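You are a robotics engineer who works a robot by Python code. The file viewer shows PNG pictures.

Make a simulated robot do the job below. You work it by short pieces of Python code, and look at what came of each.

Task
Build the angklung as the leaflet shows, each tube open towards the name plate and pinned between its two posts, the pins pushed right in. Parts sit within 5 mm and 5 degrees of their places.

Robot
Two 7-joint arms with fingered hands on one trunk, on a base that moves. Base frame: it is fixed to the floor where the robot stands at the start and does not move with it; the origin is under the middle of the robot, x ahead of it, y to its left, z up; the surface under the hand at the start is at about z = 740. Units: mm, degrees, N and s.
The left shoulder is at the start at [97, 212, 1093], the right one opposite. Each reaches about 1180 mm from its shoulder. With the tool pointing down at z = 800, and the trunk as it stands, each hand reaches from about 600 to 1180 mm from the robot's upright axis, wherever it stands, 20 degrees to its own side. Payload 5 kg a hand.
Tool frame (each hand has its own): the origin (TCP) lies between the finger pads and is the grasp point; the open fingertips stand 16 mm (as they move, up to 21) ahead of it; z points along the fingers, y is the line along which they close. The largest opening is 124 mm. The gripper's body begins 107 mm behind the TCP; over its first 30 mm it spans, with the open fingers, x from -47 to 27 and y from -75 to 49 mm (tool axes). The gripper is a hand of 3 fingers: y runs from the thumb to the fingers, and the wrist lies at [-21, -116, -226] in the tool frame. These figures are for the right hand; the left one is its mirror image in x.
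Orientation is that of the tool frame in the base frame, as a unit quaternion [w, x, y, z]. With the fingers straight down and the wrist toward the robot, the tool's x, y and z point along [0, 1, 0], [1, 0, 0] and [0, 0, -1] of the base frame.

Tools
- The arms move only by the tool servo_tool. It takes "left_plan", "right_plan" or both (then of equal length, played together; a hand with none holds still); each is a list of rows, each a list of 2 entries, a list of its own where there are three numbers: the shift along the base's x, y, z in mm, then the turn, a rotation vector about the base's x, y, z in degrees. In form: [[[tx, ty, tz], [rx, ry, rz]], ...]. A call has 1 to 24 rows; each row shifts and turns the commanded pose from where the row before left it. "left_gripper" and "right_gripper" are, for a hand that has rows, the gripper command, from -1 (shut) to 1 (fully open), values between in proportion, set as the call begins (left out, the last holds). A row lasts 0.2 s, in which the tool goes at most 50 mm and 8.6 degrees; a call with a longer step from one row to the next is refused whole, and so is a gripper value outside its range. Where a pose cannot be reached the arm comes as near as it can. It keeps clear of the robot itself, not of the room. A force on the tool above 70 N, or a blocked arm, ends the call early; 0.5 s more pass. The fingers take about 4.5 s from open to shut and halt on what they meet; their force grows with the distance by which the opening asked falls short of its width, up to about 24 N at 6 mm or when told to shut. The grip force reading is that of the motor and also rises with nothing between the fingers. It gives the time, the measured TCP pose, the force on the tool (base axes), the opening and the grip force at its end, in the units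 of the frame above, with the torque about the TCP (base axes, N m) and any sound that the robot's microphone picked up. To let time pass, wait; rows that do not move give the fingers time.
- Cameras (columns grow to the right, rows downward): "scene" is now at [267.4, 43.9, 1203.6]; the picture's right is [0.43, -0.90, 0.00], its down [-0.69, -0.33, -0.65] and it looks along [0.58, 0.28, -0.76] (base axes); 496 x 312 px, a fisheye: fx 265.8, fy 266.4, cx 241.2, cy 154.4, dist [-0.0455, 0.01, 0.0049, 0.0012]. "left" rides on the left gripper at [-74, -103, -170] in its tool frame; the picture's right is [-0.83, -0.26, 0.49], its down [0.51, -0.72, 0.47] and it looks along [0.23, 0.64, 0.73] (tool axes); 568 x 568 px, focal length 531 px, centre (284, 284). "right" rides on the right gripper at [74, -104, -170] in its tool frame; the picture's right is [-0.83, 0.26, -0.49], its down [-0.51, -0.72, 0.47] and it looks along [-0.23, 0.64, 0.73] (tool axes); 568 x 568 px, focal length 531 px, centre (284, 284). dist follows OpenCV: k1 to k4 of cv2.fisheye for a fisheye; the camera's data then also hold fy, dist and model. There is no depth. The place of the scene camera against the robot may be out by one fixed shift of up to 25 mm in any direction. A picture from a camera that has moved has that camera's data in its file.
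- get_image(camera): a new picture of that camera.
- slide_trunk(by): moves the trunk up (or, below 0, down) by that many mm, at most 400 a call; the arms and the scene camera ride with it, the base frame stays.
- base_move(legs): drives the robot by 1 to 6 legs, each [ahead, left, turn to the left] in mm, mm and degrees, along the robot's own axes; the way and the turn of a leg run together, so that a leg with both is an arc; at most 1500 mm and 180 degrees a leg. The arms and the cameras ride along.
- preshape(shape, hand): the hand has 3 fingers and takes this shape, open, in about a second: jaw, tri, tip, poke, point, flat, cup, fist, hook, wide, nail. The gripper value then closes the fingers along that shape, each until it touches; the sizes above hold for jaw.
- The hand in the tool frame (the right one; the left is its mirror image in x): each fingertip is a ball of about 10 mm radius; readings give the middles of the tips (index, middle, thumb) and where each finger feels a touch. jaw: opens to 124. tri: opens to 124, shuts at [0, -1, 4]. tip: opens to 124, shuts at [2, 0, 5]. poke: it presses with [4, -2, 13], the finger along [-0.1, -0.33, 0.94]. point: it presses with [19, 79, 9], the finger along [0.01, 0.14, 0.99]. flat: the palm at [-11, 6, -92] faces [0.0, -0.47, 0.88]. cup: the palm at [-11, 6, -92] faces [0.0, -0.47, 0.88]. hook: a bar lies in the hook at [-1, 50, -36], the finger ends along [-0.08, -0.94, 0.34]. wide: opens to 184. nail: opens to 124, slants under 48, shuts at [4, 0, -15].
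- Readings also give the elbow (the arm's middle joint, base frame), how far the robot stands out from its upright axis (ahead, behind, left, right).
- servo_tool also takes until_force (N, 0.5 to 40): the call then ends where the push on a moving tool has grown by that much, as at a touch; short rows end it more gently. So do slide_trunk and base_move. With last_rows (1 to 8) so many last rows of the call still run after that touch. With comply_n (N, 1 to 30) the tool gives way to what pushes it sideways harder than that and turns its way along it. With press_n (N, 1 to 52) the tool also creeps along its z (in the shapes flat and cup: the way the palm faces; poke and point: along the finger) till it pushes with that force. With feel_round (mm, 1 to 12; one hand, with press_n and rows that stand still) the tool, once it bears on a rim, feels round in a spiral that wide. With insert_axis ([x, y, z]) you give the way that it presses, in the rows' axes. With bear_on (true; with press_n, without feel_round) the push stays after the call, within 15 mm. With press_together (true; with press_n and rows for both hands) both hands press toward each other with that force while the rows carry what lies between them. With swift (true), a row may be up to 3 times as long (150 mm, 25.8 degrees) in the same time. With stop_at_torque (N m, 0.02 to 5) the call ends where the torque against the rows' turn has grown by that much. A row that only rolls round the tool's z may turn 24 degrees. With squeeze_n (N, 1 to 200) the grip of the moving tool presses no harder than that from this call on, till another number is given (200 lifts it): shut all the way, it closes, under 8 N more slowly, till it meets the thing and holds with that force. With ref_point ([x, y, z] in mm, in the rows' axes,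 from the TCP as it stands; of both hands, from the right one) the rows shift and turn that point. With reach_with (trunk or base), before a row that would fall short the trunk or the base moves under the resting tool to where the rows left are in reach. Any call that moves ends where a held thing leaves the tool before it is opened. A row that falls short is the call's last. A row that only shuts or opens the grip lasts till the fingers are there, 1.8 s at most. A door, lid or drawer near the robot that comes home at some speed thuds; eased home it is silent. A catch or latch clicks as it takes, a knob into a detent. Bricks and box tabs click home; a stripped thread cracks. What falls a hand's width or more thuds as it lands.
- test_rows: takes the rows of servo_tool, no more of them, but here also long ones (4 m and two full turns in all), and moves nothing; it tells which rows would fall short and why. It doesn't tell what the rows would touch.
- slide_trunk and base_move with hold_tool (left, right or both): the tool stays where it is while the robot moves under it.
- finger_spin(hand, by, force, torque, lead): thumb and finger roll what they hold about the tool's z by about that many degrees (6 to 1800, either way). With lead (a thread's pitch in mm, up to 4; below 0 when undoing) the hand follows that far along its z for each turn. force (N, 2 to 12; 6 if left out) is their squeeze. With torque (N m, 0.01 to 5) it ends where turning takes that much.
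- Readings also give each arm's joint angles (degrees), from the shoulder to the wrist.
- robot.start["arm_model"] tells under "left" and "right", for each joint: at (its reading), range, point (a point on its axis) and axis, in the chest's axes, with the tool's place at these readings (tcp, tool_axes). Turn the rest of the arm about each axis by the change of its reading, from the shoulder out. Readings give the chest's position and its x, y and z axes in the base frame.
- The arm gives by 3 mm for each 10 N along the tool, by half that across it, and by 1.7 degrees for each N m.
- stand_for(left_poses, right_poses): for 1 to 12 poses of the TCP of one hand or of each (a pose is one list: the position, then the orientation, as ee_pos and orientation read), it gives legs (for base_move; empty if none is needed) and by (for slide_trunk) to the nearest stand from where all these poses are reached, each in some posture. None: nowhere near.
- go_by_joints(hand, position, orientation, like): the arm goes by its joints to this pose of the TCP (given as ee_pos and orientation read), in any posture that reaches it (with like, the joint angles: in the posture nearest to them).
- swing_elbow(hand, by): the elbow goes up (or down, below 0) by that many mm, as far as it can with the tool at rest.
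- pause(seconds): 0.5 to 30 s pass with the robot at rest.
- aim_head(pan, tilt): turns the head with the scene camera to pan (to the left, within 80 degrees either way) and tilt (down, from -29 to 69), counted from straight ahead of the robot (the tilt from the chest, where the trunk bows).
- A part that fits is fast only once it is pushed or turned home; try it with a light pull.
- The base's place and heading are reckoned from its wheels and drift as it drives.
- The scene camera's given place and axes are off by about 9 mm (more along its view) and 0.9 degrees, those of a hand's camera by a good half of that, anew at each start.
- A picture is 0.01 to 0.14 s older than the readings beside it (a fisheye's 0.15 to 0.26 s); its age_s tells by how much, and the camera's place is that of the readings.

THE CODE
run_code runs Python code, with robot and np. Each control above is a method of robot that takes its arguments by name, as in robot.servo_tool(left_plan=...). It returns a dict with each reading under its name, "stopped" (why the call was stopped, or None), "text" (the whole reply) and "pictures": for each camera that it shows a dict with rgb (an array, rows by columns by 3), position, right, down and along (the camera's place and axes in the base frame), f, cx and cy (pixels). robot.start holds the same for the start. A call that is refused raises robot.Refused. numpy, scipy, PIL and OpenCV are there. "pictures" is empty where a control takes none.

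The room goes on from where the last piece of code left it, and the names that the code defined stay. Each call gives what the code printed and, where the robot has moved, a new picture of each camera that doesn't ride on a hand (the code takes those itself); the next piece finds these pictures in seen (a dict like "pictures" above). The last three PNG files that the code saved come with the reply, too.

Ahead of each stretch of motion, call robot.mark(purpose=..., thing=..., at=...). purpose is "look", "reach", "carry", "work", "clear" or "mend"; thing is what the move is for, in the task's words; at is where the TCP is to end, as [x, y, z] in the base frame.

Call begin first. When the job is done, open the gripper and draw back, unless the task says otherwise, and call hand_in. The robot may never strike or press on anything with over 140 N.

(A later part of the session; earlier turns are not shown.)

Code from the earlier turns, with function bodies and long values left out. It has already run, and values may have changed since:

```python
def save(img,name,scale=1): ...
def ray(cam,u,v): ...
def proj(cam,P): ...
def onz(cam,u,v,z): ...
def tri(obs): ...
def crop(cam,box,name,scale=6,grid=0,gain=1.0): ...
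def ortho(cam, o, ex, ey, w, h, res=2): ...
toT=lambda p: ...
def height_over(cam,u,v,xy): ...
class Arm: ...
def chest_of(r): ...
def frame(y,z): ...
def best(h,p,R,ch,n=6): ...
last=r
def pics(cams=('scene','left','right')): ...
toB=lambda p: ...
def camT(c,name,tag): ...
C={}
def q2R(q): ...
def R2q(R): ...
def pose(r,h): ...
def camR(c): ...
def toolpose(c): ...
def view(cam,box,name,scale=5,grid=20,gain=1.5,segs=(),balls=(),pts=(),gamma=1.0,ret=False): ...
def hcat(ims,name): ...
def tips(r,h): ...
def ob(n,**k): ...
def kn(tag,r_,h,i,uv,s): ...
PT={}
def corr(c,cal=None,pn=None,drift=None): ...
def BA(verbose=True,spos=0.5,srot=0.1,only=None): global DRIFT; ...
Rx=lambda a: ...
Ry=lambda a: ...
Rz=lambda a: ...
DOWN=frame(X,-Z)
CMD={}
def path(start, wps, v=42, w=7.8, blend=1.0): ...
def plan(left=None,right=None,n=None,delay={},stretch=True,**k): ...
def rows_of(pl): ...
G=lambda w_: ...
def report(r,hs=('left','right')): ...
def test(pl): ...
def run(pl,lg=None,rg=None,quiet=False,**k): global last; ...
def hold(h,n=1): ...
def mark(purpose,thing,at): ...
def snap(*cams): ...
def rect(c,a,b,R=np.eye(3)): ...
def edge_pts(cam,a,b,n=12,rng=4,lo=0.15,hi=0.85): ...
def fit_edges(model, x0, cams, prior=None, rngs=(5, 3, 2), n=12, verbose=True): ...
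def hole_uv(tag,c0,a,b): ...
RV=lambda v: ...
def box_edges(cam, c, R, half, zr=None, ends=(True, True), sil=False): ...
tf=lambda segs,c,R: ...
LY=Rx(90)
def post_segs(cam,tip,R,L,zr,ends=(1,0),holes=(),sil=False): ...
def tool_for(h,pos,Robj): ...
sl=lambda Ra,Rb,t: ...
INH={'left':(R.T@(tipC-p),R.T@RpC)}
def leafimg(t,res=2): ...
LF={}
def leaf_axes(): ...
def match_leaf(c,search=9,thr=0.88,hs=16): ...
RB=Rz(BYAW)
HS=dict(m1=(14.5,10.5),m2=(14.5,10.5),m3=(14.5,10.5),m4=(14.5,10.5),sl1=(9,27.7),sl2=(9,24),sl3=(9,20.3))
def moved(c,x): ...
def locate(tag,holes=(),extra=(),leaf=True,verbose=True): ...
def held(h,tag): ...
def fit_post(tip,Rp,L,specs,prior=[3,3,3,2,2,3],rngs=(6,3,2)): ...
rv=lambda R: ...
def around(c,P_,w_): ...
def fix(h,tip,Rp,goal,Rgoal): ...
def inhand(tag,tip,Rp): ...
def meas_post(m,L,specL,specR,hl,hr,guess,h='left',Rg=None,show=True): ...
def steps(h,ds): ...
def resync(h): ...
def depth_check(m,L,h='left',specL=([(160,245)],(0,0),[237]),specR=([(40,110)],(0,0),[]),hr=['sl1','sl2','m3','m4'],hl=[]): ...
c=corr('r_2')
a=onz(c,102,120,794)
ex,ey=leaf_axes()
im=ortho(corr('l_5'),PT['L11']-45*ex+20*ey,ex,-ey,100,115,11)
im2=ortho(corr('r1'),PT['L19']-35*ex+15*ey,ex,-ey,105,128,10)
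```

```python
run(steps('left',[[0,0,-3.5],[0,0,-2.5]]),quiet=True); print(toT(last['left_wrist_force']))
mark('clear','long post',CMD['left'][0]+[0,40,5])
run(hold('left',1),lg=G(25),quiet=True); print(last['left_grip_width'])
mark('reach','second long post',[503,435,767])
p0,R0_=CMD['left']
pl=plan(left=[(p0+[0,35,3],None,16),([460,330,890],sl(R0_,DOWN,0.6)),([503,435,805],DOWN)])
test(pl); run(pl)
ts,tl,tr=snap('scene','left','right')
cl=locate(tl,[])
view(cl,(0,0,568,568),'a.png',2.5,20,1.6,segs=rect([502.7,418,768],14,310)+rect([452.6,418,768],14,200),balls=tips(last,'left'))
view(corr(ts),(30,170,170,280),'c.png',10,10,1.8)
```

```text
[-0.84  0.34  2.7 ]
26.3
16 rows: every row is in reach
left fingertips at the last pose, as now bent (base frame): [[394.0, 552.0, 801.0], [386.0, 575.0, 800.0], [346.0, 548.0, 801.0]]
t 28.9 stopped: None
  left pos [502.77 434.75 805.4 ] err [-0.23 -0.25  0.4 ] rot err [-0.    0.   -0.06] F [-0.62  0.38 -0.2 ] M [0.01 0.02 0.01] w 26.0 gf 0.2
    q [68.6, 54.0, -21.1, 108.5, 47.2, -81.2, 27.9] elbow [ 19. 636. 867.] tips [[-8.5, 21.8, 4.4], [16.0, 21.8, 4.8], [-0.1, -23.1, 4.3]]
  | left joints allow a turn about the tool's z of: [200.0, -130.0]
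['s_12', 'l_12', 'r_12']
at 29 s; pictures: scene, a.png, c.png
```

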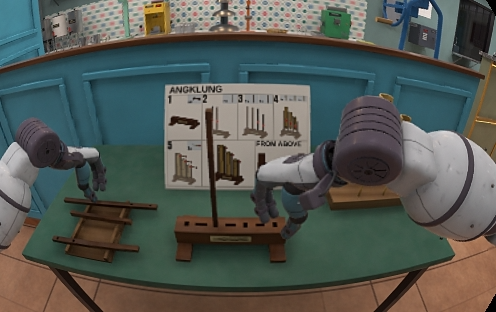

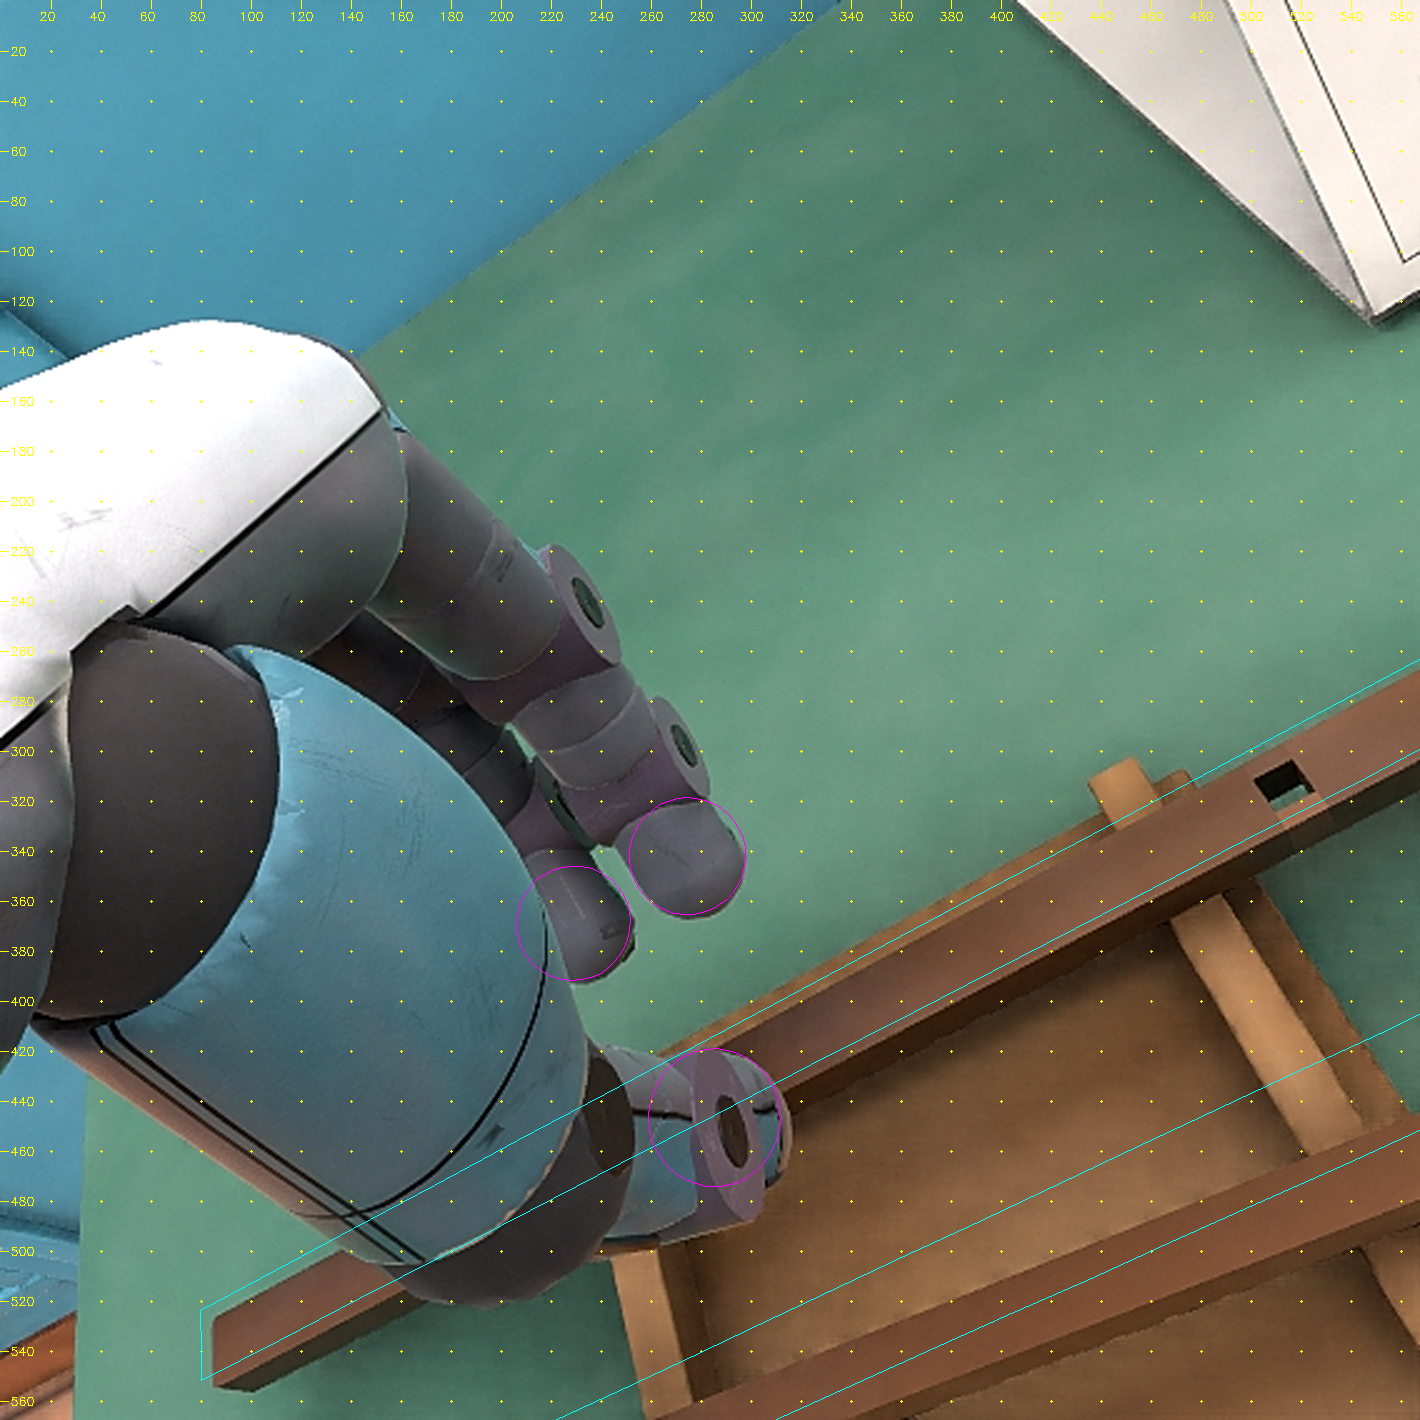

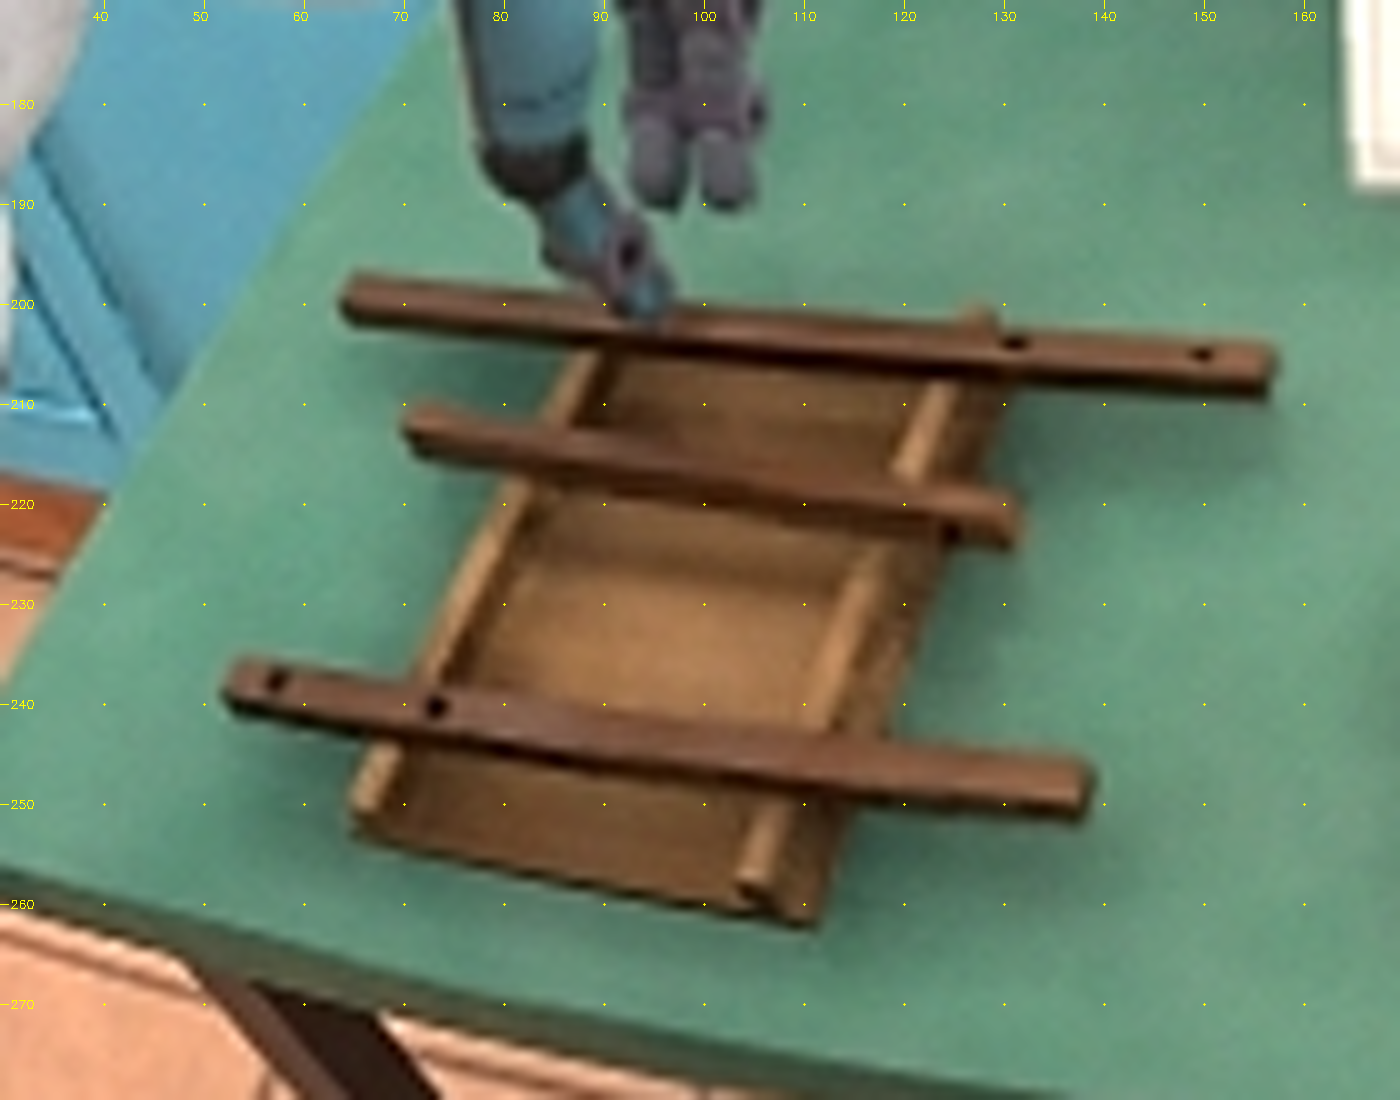

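```python
tipA,RpA,sg=fit_post(np.array([501,571.5,762.5]),LY,310,[(cl,[(0,30),(160,255)],(1,0),[237])],prior=[3,3,2,.4,.5,1])
print(tipA,rv(RpA@LY.T),tipA+RpA@[0,0,137], toolpose(C[tl])[0])
view(cl,(0,200,568,568),'a.png',2.5,0,1.6,segs=sg[0])
```

```text
fit [ 0.36  1.32 -2.55 -1.14 -0.13 -0.26] median px 0.22939703412875867
[501.36 572.82 759.95] [-1.14 -0.13 -0.26] [500.74 435.84 762.67] [502.39 435.23 804.29]
at 29 s; pictures: a.png
```

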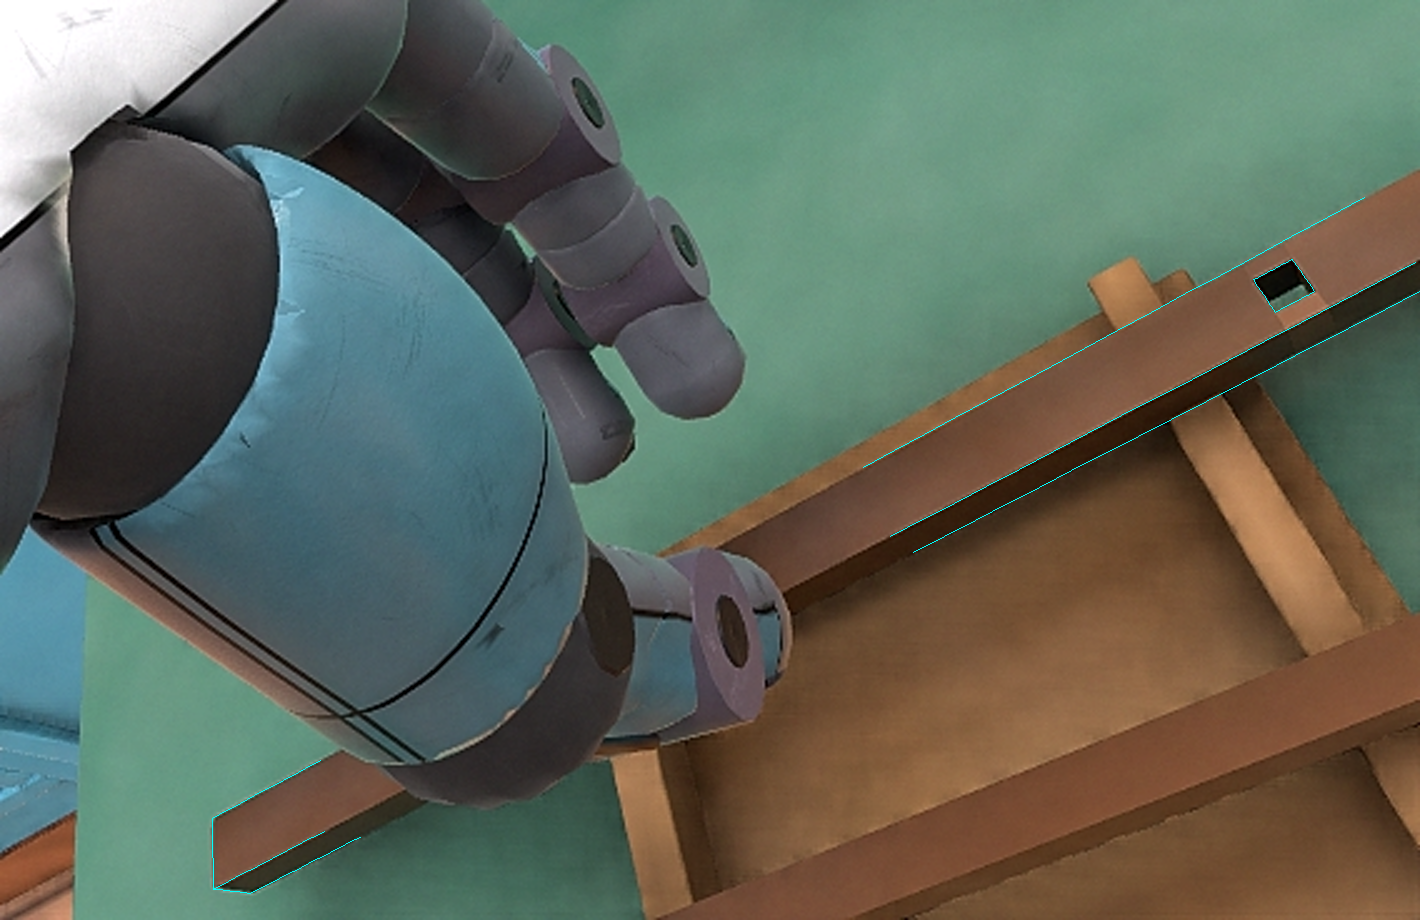

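```python
run(plan(left=[([502.6,435,766.5],DOWN)],v=14))
run(hold('left',1),lg=-1,squeeze_n=15)
tl,=snap('left'); cl=locate(tl,[])
tipA,RpA,sg=fit_post(np.array([503,572,762.5]),Rz(-1)@LY,310,[(cl,[(0,40),(160,240)],(1,0),[237])],prior=[5,3,.3,.05,1,3],rngs=(10,6,3,2))
INH['left']=inhand(tl,tipA,RpA); print(INH['left'])
view(cl,(0,200,568,568),'a.png',2.5,0,1.6,segs=sg[0])
```

```text
t 30.2 stopped: None
  left pos [505.   435.69 765.5 ] err [ 2.4   0.69 -1.  ] rot err [-0.09 -0.07 -0.23] F [ 0.5  -0.45  0.2 ] M [-0.01  0.02 -0.02] w 26.0 gf 0.1
    q [65.3, 53.5, -21.5, 107.6, 45.1, -77.6, 27.9] elbow [  8. 631. 851.] tips [[-8.5, 21.8, 4.4], [16.0, 21.8, 4.8], [-0.1, -23.1, 4.3]]
  | left joints allow a turn about the tool's z of: [200.0, -60.0]
t 31.9 stopped: None
  left pos [504.93 435.81 765.5 ] err [ 2.33  0.81 -1.  ] rot err [-0.09 -0.07 -0.23] F [-0.26  0.18 -0.3 ] M [ 0.01  0.02 -0.01] w 8.9 gf 15.8
    q [65.2, 53.5, -21.5, 107.6, 45.0, -77.6, 27.9] elbow [  7. 636. 850.] tips [[-9.0, 13.9, 4.7], [15.3, 13.0, 5.3], [-0.7, -15.9, 3.1]]
  | left_mean force: [0.01, 0.0, 0.1]
  | left_touch: [[-9.3, 6.4, 4.5], [15.0, 6.7, 4.6], [0.4, -7.7, 2.9]]
  | right_mean force: [-0.12, 0.12, 0.07]
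  | left joints allow a turn about the tool's z of: [200.0, -60.0]
['l_13']
fit [-5.04  0.28 -1.55  0.01  2.53  1.53] median px 0.7215097098032988
(array([138.11,  -5.94,   4.84]), array([[ 0.01, -0.  , -1.  ],
       [ 1.  ,  0.05,  0.01],
       [ 0.05, -1.  ,  0.  ]]))
at 32 s; pictures: scene, a.png
```

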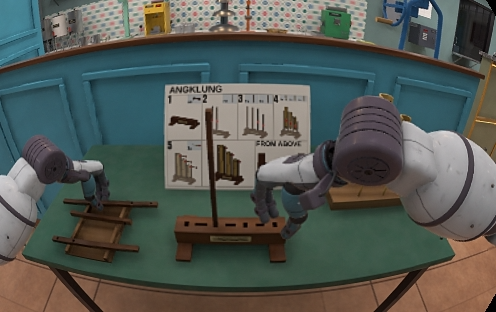

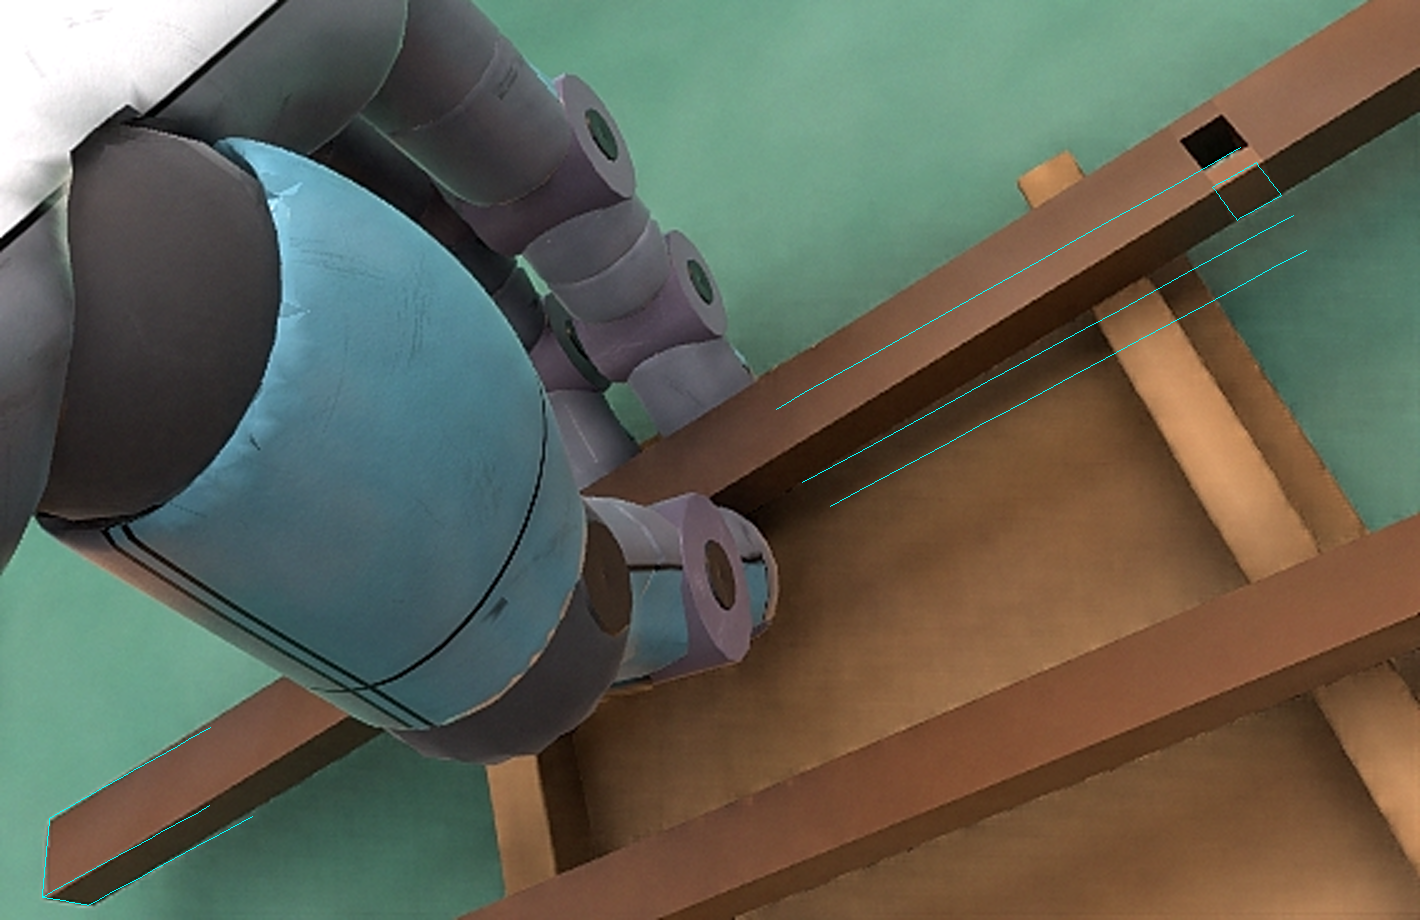

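```python
tipA,RpA,sg=fit_post(np.array([497.5,572,762]),Rz(2.6)@LY,310,[(cl,[(0,40),(160,240)],(1,0),[237])],prior=[5,3,.3,.05,1,3],rngs=(10,6,3,2))
INH['left']=inhand(tl,tipA,RpA); print(INH['left'])
view(cl,(0,200,568,568),'b.png',2,0,1.6,segs=sg[0])
p0,R0_=CMD['left']
pg,Rg=tool_for('left',PT['m1']+[-1,-1,6],RB)
pl=plan(left=[(p0+[0,0,30],None,12),([490,420,885],sl(R0_,Rg,0.3)),([450,310,960],sl(R0_,Rg,0.8)),(pg+[0,35,25],Rg),(pg,Rg,15)])
test(pl)
print(np.array([np.r_[p+R@INH['left'][0],p+R@(INH['left'][0]+INH['left'][1]@[0,0,310])] for p,R in zip(*pl['left'])]).round(0))
```

```text
fit [ 0.01  0.12 -1.27 -0.83  1.86 -0.04] median px 0.22126354146610805
(array([137.95,  -6.39,   5.05]), array([[ 0.04,  0.01, -1.  ],
       [ 1.  ,  0.04,  0.04],
       [ 0.04, -1.  , -0.01]]))
20 rows: every row is in reach
left fingertips at the last pose, as now bent (base frame): [[378.0, 276.0, 948.0], [378.0, 277.0, 923.0], [350.0, 269.0, 939.0]]
[[ 496.  573.  761.  509.  263.  765.]
 [ 496.  573.  764.  509.  263.  768.]
 [ 496.  573.  773.  509.  263.  776.]
 [ 496.  573.  784.  509.  263.  789.]
 [ 495.  570.  793.  508.  262.  815.]
 [ 492.  564.  801.  504.  260.  858.]
 [ 488.  555.  808.  501.  261.  905.]
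 [ 485.  542.  814.  496.  263.  948.]
 [ 480.  520.  816.  491.  260.  985.]
 [ 473.  491.  815.  483.  255. 1016.]
 [ 467.  459.  815.  476.  252. 1045.]
 [ 461.  427.  816.  469.  251. 1072.]
 [ 455.  392.  820.  461.  252. 1096.]
 [ 449.  355.  824.  453.  250. 1116.]
 [ 441.  308.  825.  444.  239. 1127.]
 [ 432.  253.  824.  433.  219. 1132.]
 [ 425.  211.  822.  426.  202. 1132.]
 [ 423.  189.  816.  423.  189. 1126.]
 [ 423.  177.  808.  423.  177. 1118.]
 [ 423.  169.  802.  423.  169. 1112.]
 [ 423.  166.  800.  423.  166. 1110.]]
at 32 s; pictures: scene, b.png
```

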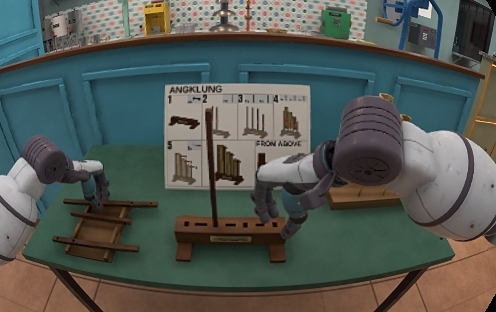

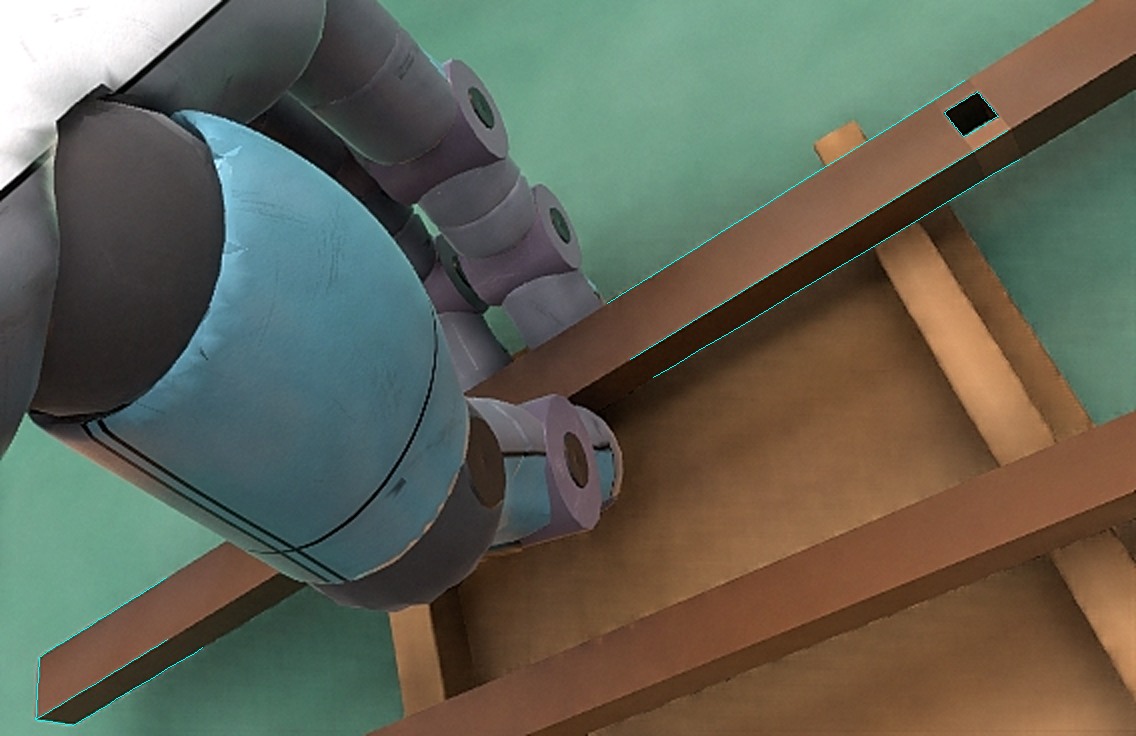

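```python
mark('carry','second long post',pg-[0,0,41])
run(pl)
SL=([(0,40),(160,245)],(1,0),[237]); SR=([(0,55),(55,110)],(1,0),[])
tip,Rp=meas_post('m1',310,SL,SR,['sl1','sl2','m3'],['sl1','sl2','m3','m4'],[0,0,4])
```

```text
t 36.4 stopped: None
  left pos [425.47 168.74 937.9 ] err [ 1.86 -0.63 -0.27] rot err [0.13 0.01 0.12] F [0.63 0.03 0.  ] M [ 0.01 -0.02  0.02] w 8.9 gf 14.3
    q [45.2, 23.5, 3.0, 120.5, 81.8, -51.2, 48.9] elbow [-62. 449. 667.] tips [[-8.3, 15.3, 4.8], [14.7, 11.7, 3.9], [-0.7, -15.9, 3.1]]
  | left_touch: [[-9.3, 6.4, 4.7], [14.5, 4.3, 5.2], [0.7, -8.1, 4.1]]
  | left joints allow a turn about the tool's z of: [200.0, -170.0]
['l_14', 'r_14']
l_14 leaf 13 pn [ 0.85  2.33  2.92  0.08  0.35 -0.03] max px 2.0526869997557924
r_14 leaf 8 pn [-1.42  0.23  0.14 -0.06 -0.01  0.05] max px 0.13602335553520106
fit [-2.99  0.03 -2.99  0.43  1.38  1.55] median px 0.26091714379019376
tip-m [-2.99  0.03  1.01] tilt [0.43 1.38 1.55]
in hand [144.52  -7.93   6.36] [-1.21  0.14 -0.94] tool-cmd [0.37 1.36 1.67] [0.38 0.47 0.32]
at 36 s; pictures: scene, a.png
```

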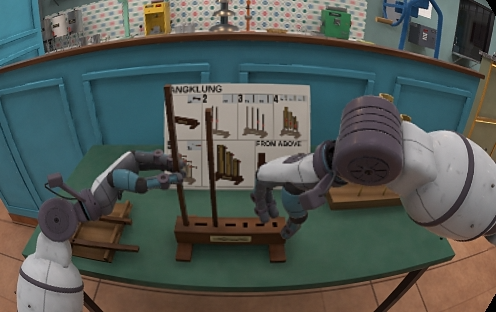

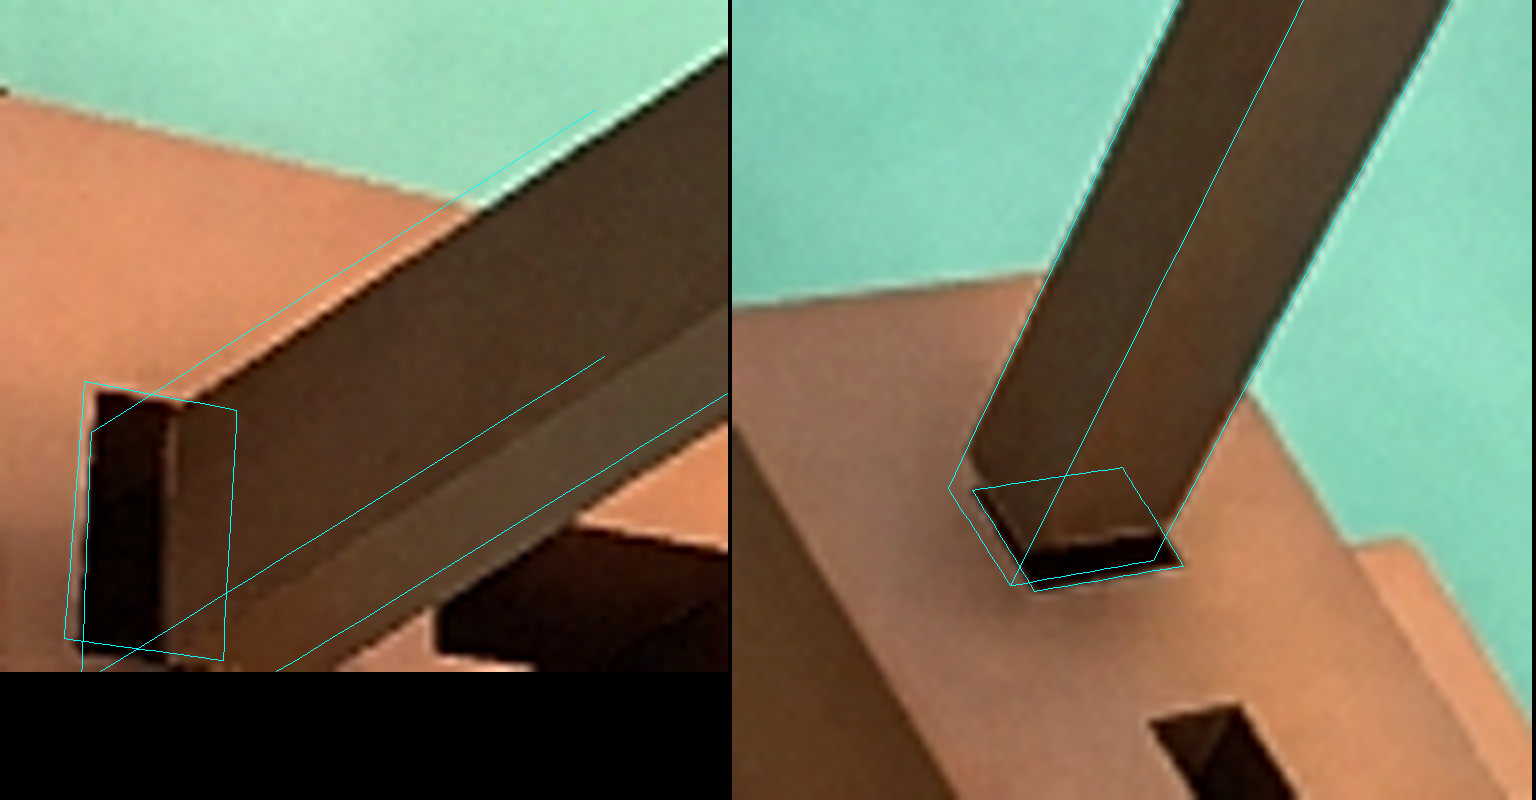

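```python
cl=locate('l_14',['sl2']); cr=corr('r_14')
tip,Rp,sg=fit_post(PT['m1']+[-3.5,0,6.5],RV([0,1.4,0])@RB,310,[(cl,)+SL,(cr,)+SR],rngs=(4,3,2))
print('tip-m',tip-PT['m1'],'tilt',rv(Rp@RB.T),inhand('l_14',tip,Rp)[0])
allh=sum([rect(PT[m],*HS[m],RB) for m in HS],[])
view(cl,(0,440,260,568),'a.png',6,0,2.0,segs=sg[0]+allh)
view(cr,(100,60,300,300),'b.png',5,0,2.0,segs=sg[1]+allh)
view(cl,(0,0,568,568),'c.png',2,0,1.3,segs=sg[0],pts=[PT[n] for n in LF])
```

```text
l_14 leaf 13 pn [-1.95  0.    2.45  0.15  0.22  0.35] max px 1.5869592135843789
fit [-2.09 -2.04  0.55 -0.07  0.96  1.99] median px 0.32807560711568684
tip-m [-5.59 -2.04  7.05] tilt [-0.1   2.36  1.99] [137.99  -9.15   6.92]
at 36 s; pictures: a.png, b.png, c.png
```

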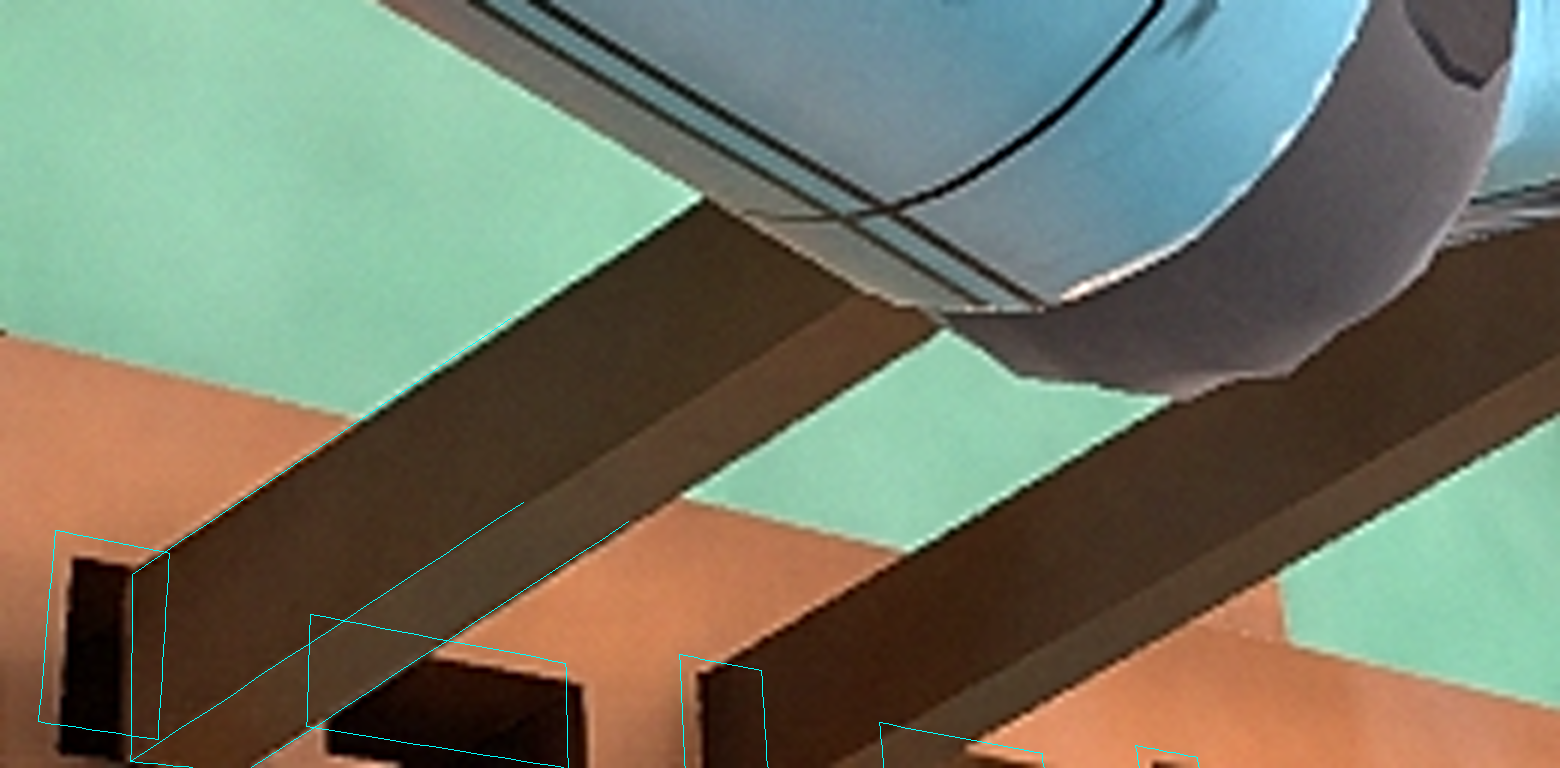

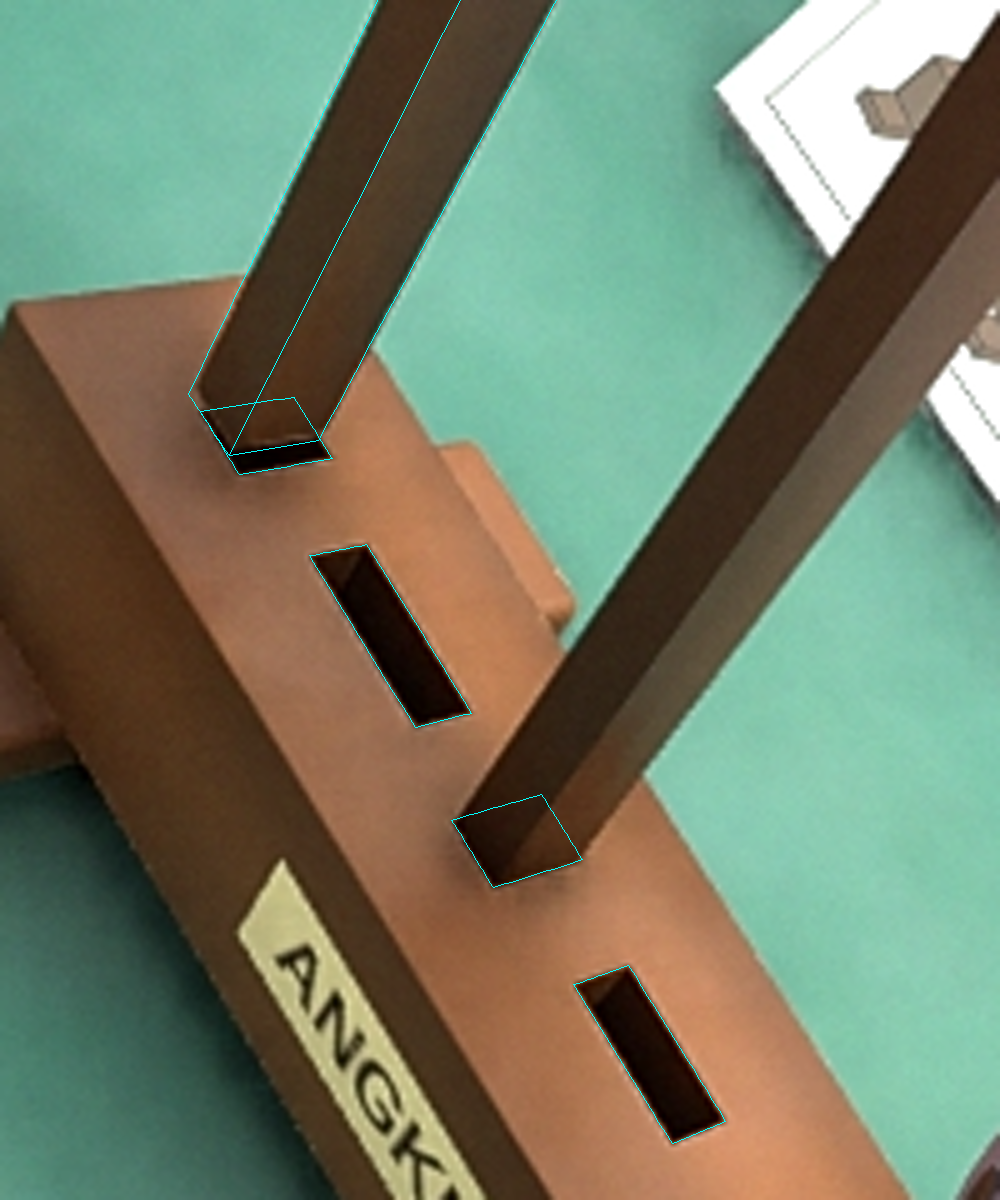

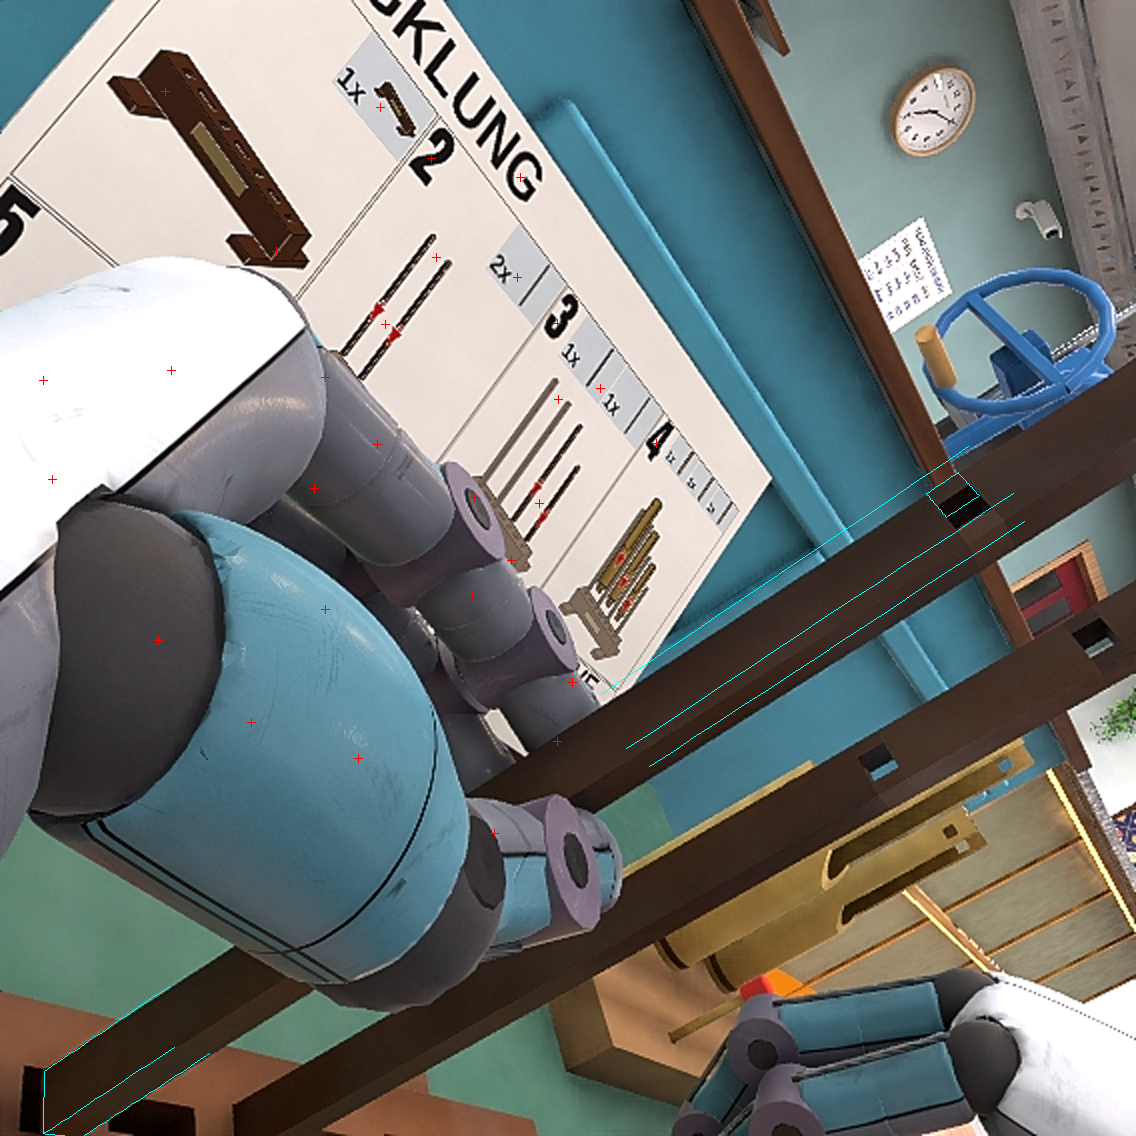

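```python
def cor(m,sx,sy): return PT[m]+RB@[sx*HS[m][0]/2,sy*HS[m][1]/2,0]
cl=locate('l_14',[],extra=[(cor('m1',1,1),(11.5,532.5)),(cor('m1',-1,1),(9.2,564.8)),(cor('sl1',1,-1),(96.7,553.8)),(cor('m2',1,1),(115.7,551.7))]*2)
tip,Rp,sg=fit_post(PT['m1']+[-2.5,0,5.5],RV([0,1.2,0])@RB,310,[(cl,)+SL,(cr,)+SR],rngs=(5,3,2))
print('tip-m',tip-PT['m1'],'tilt',rv(Rp@RB.T),inhand('l_14',tip,Rp)[0])
view(cl,(0,200,568,568),'a.png',2.8,0,2.0,segs=sg[0]+allh)
view(cr,(100,60,220,200),'b.png',7,0,2.0,segs=sg[1]+allh)
t2,R2,s2=fit_post(PT['m2']-[0,0,36],RB,310,[(cl,[(40,90),(150,230),(230,300)],(0,0),[237,292])],prior=[.2,.2,2,.5,.5,1]); print(t2-PT['m2'],rv(R2@RB.T))
```

```text
l_14 leaf 13 pn [ 0.68  1.32  0.14  0.1  -0.03  0.05] max px 1.2890518084613802
fit [-0.91 -0.52  0.08  0.32  0.29  1.21] median px 0.21870472983892253
tip-m [-3.41 -0.52  5.58] tilt [0.31 1.49 1.21] [137.79  -9.62   5.94]
fit [ 0.2   0.06 -0.51  0.13  0.05  0.36] median px 0.20971195418570038
[  0.2    0.06 -36.51] [0.13 0.05 0.36]
at 36 s; pictures: a.png, b.png
```

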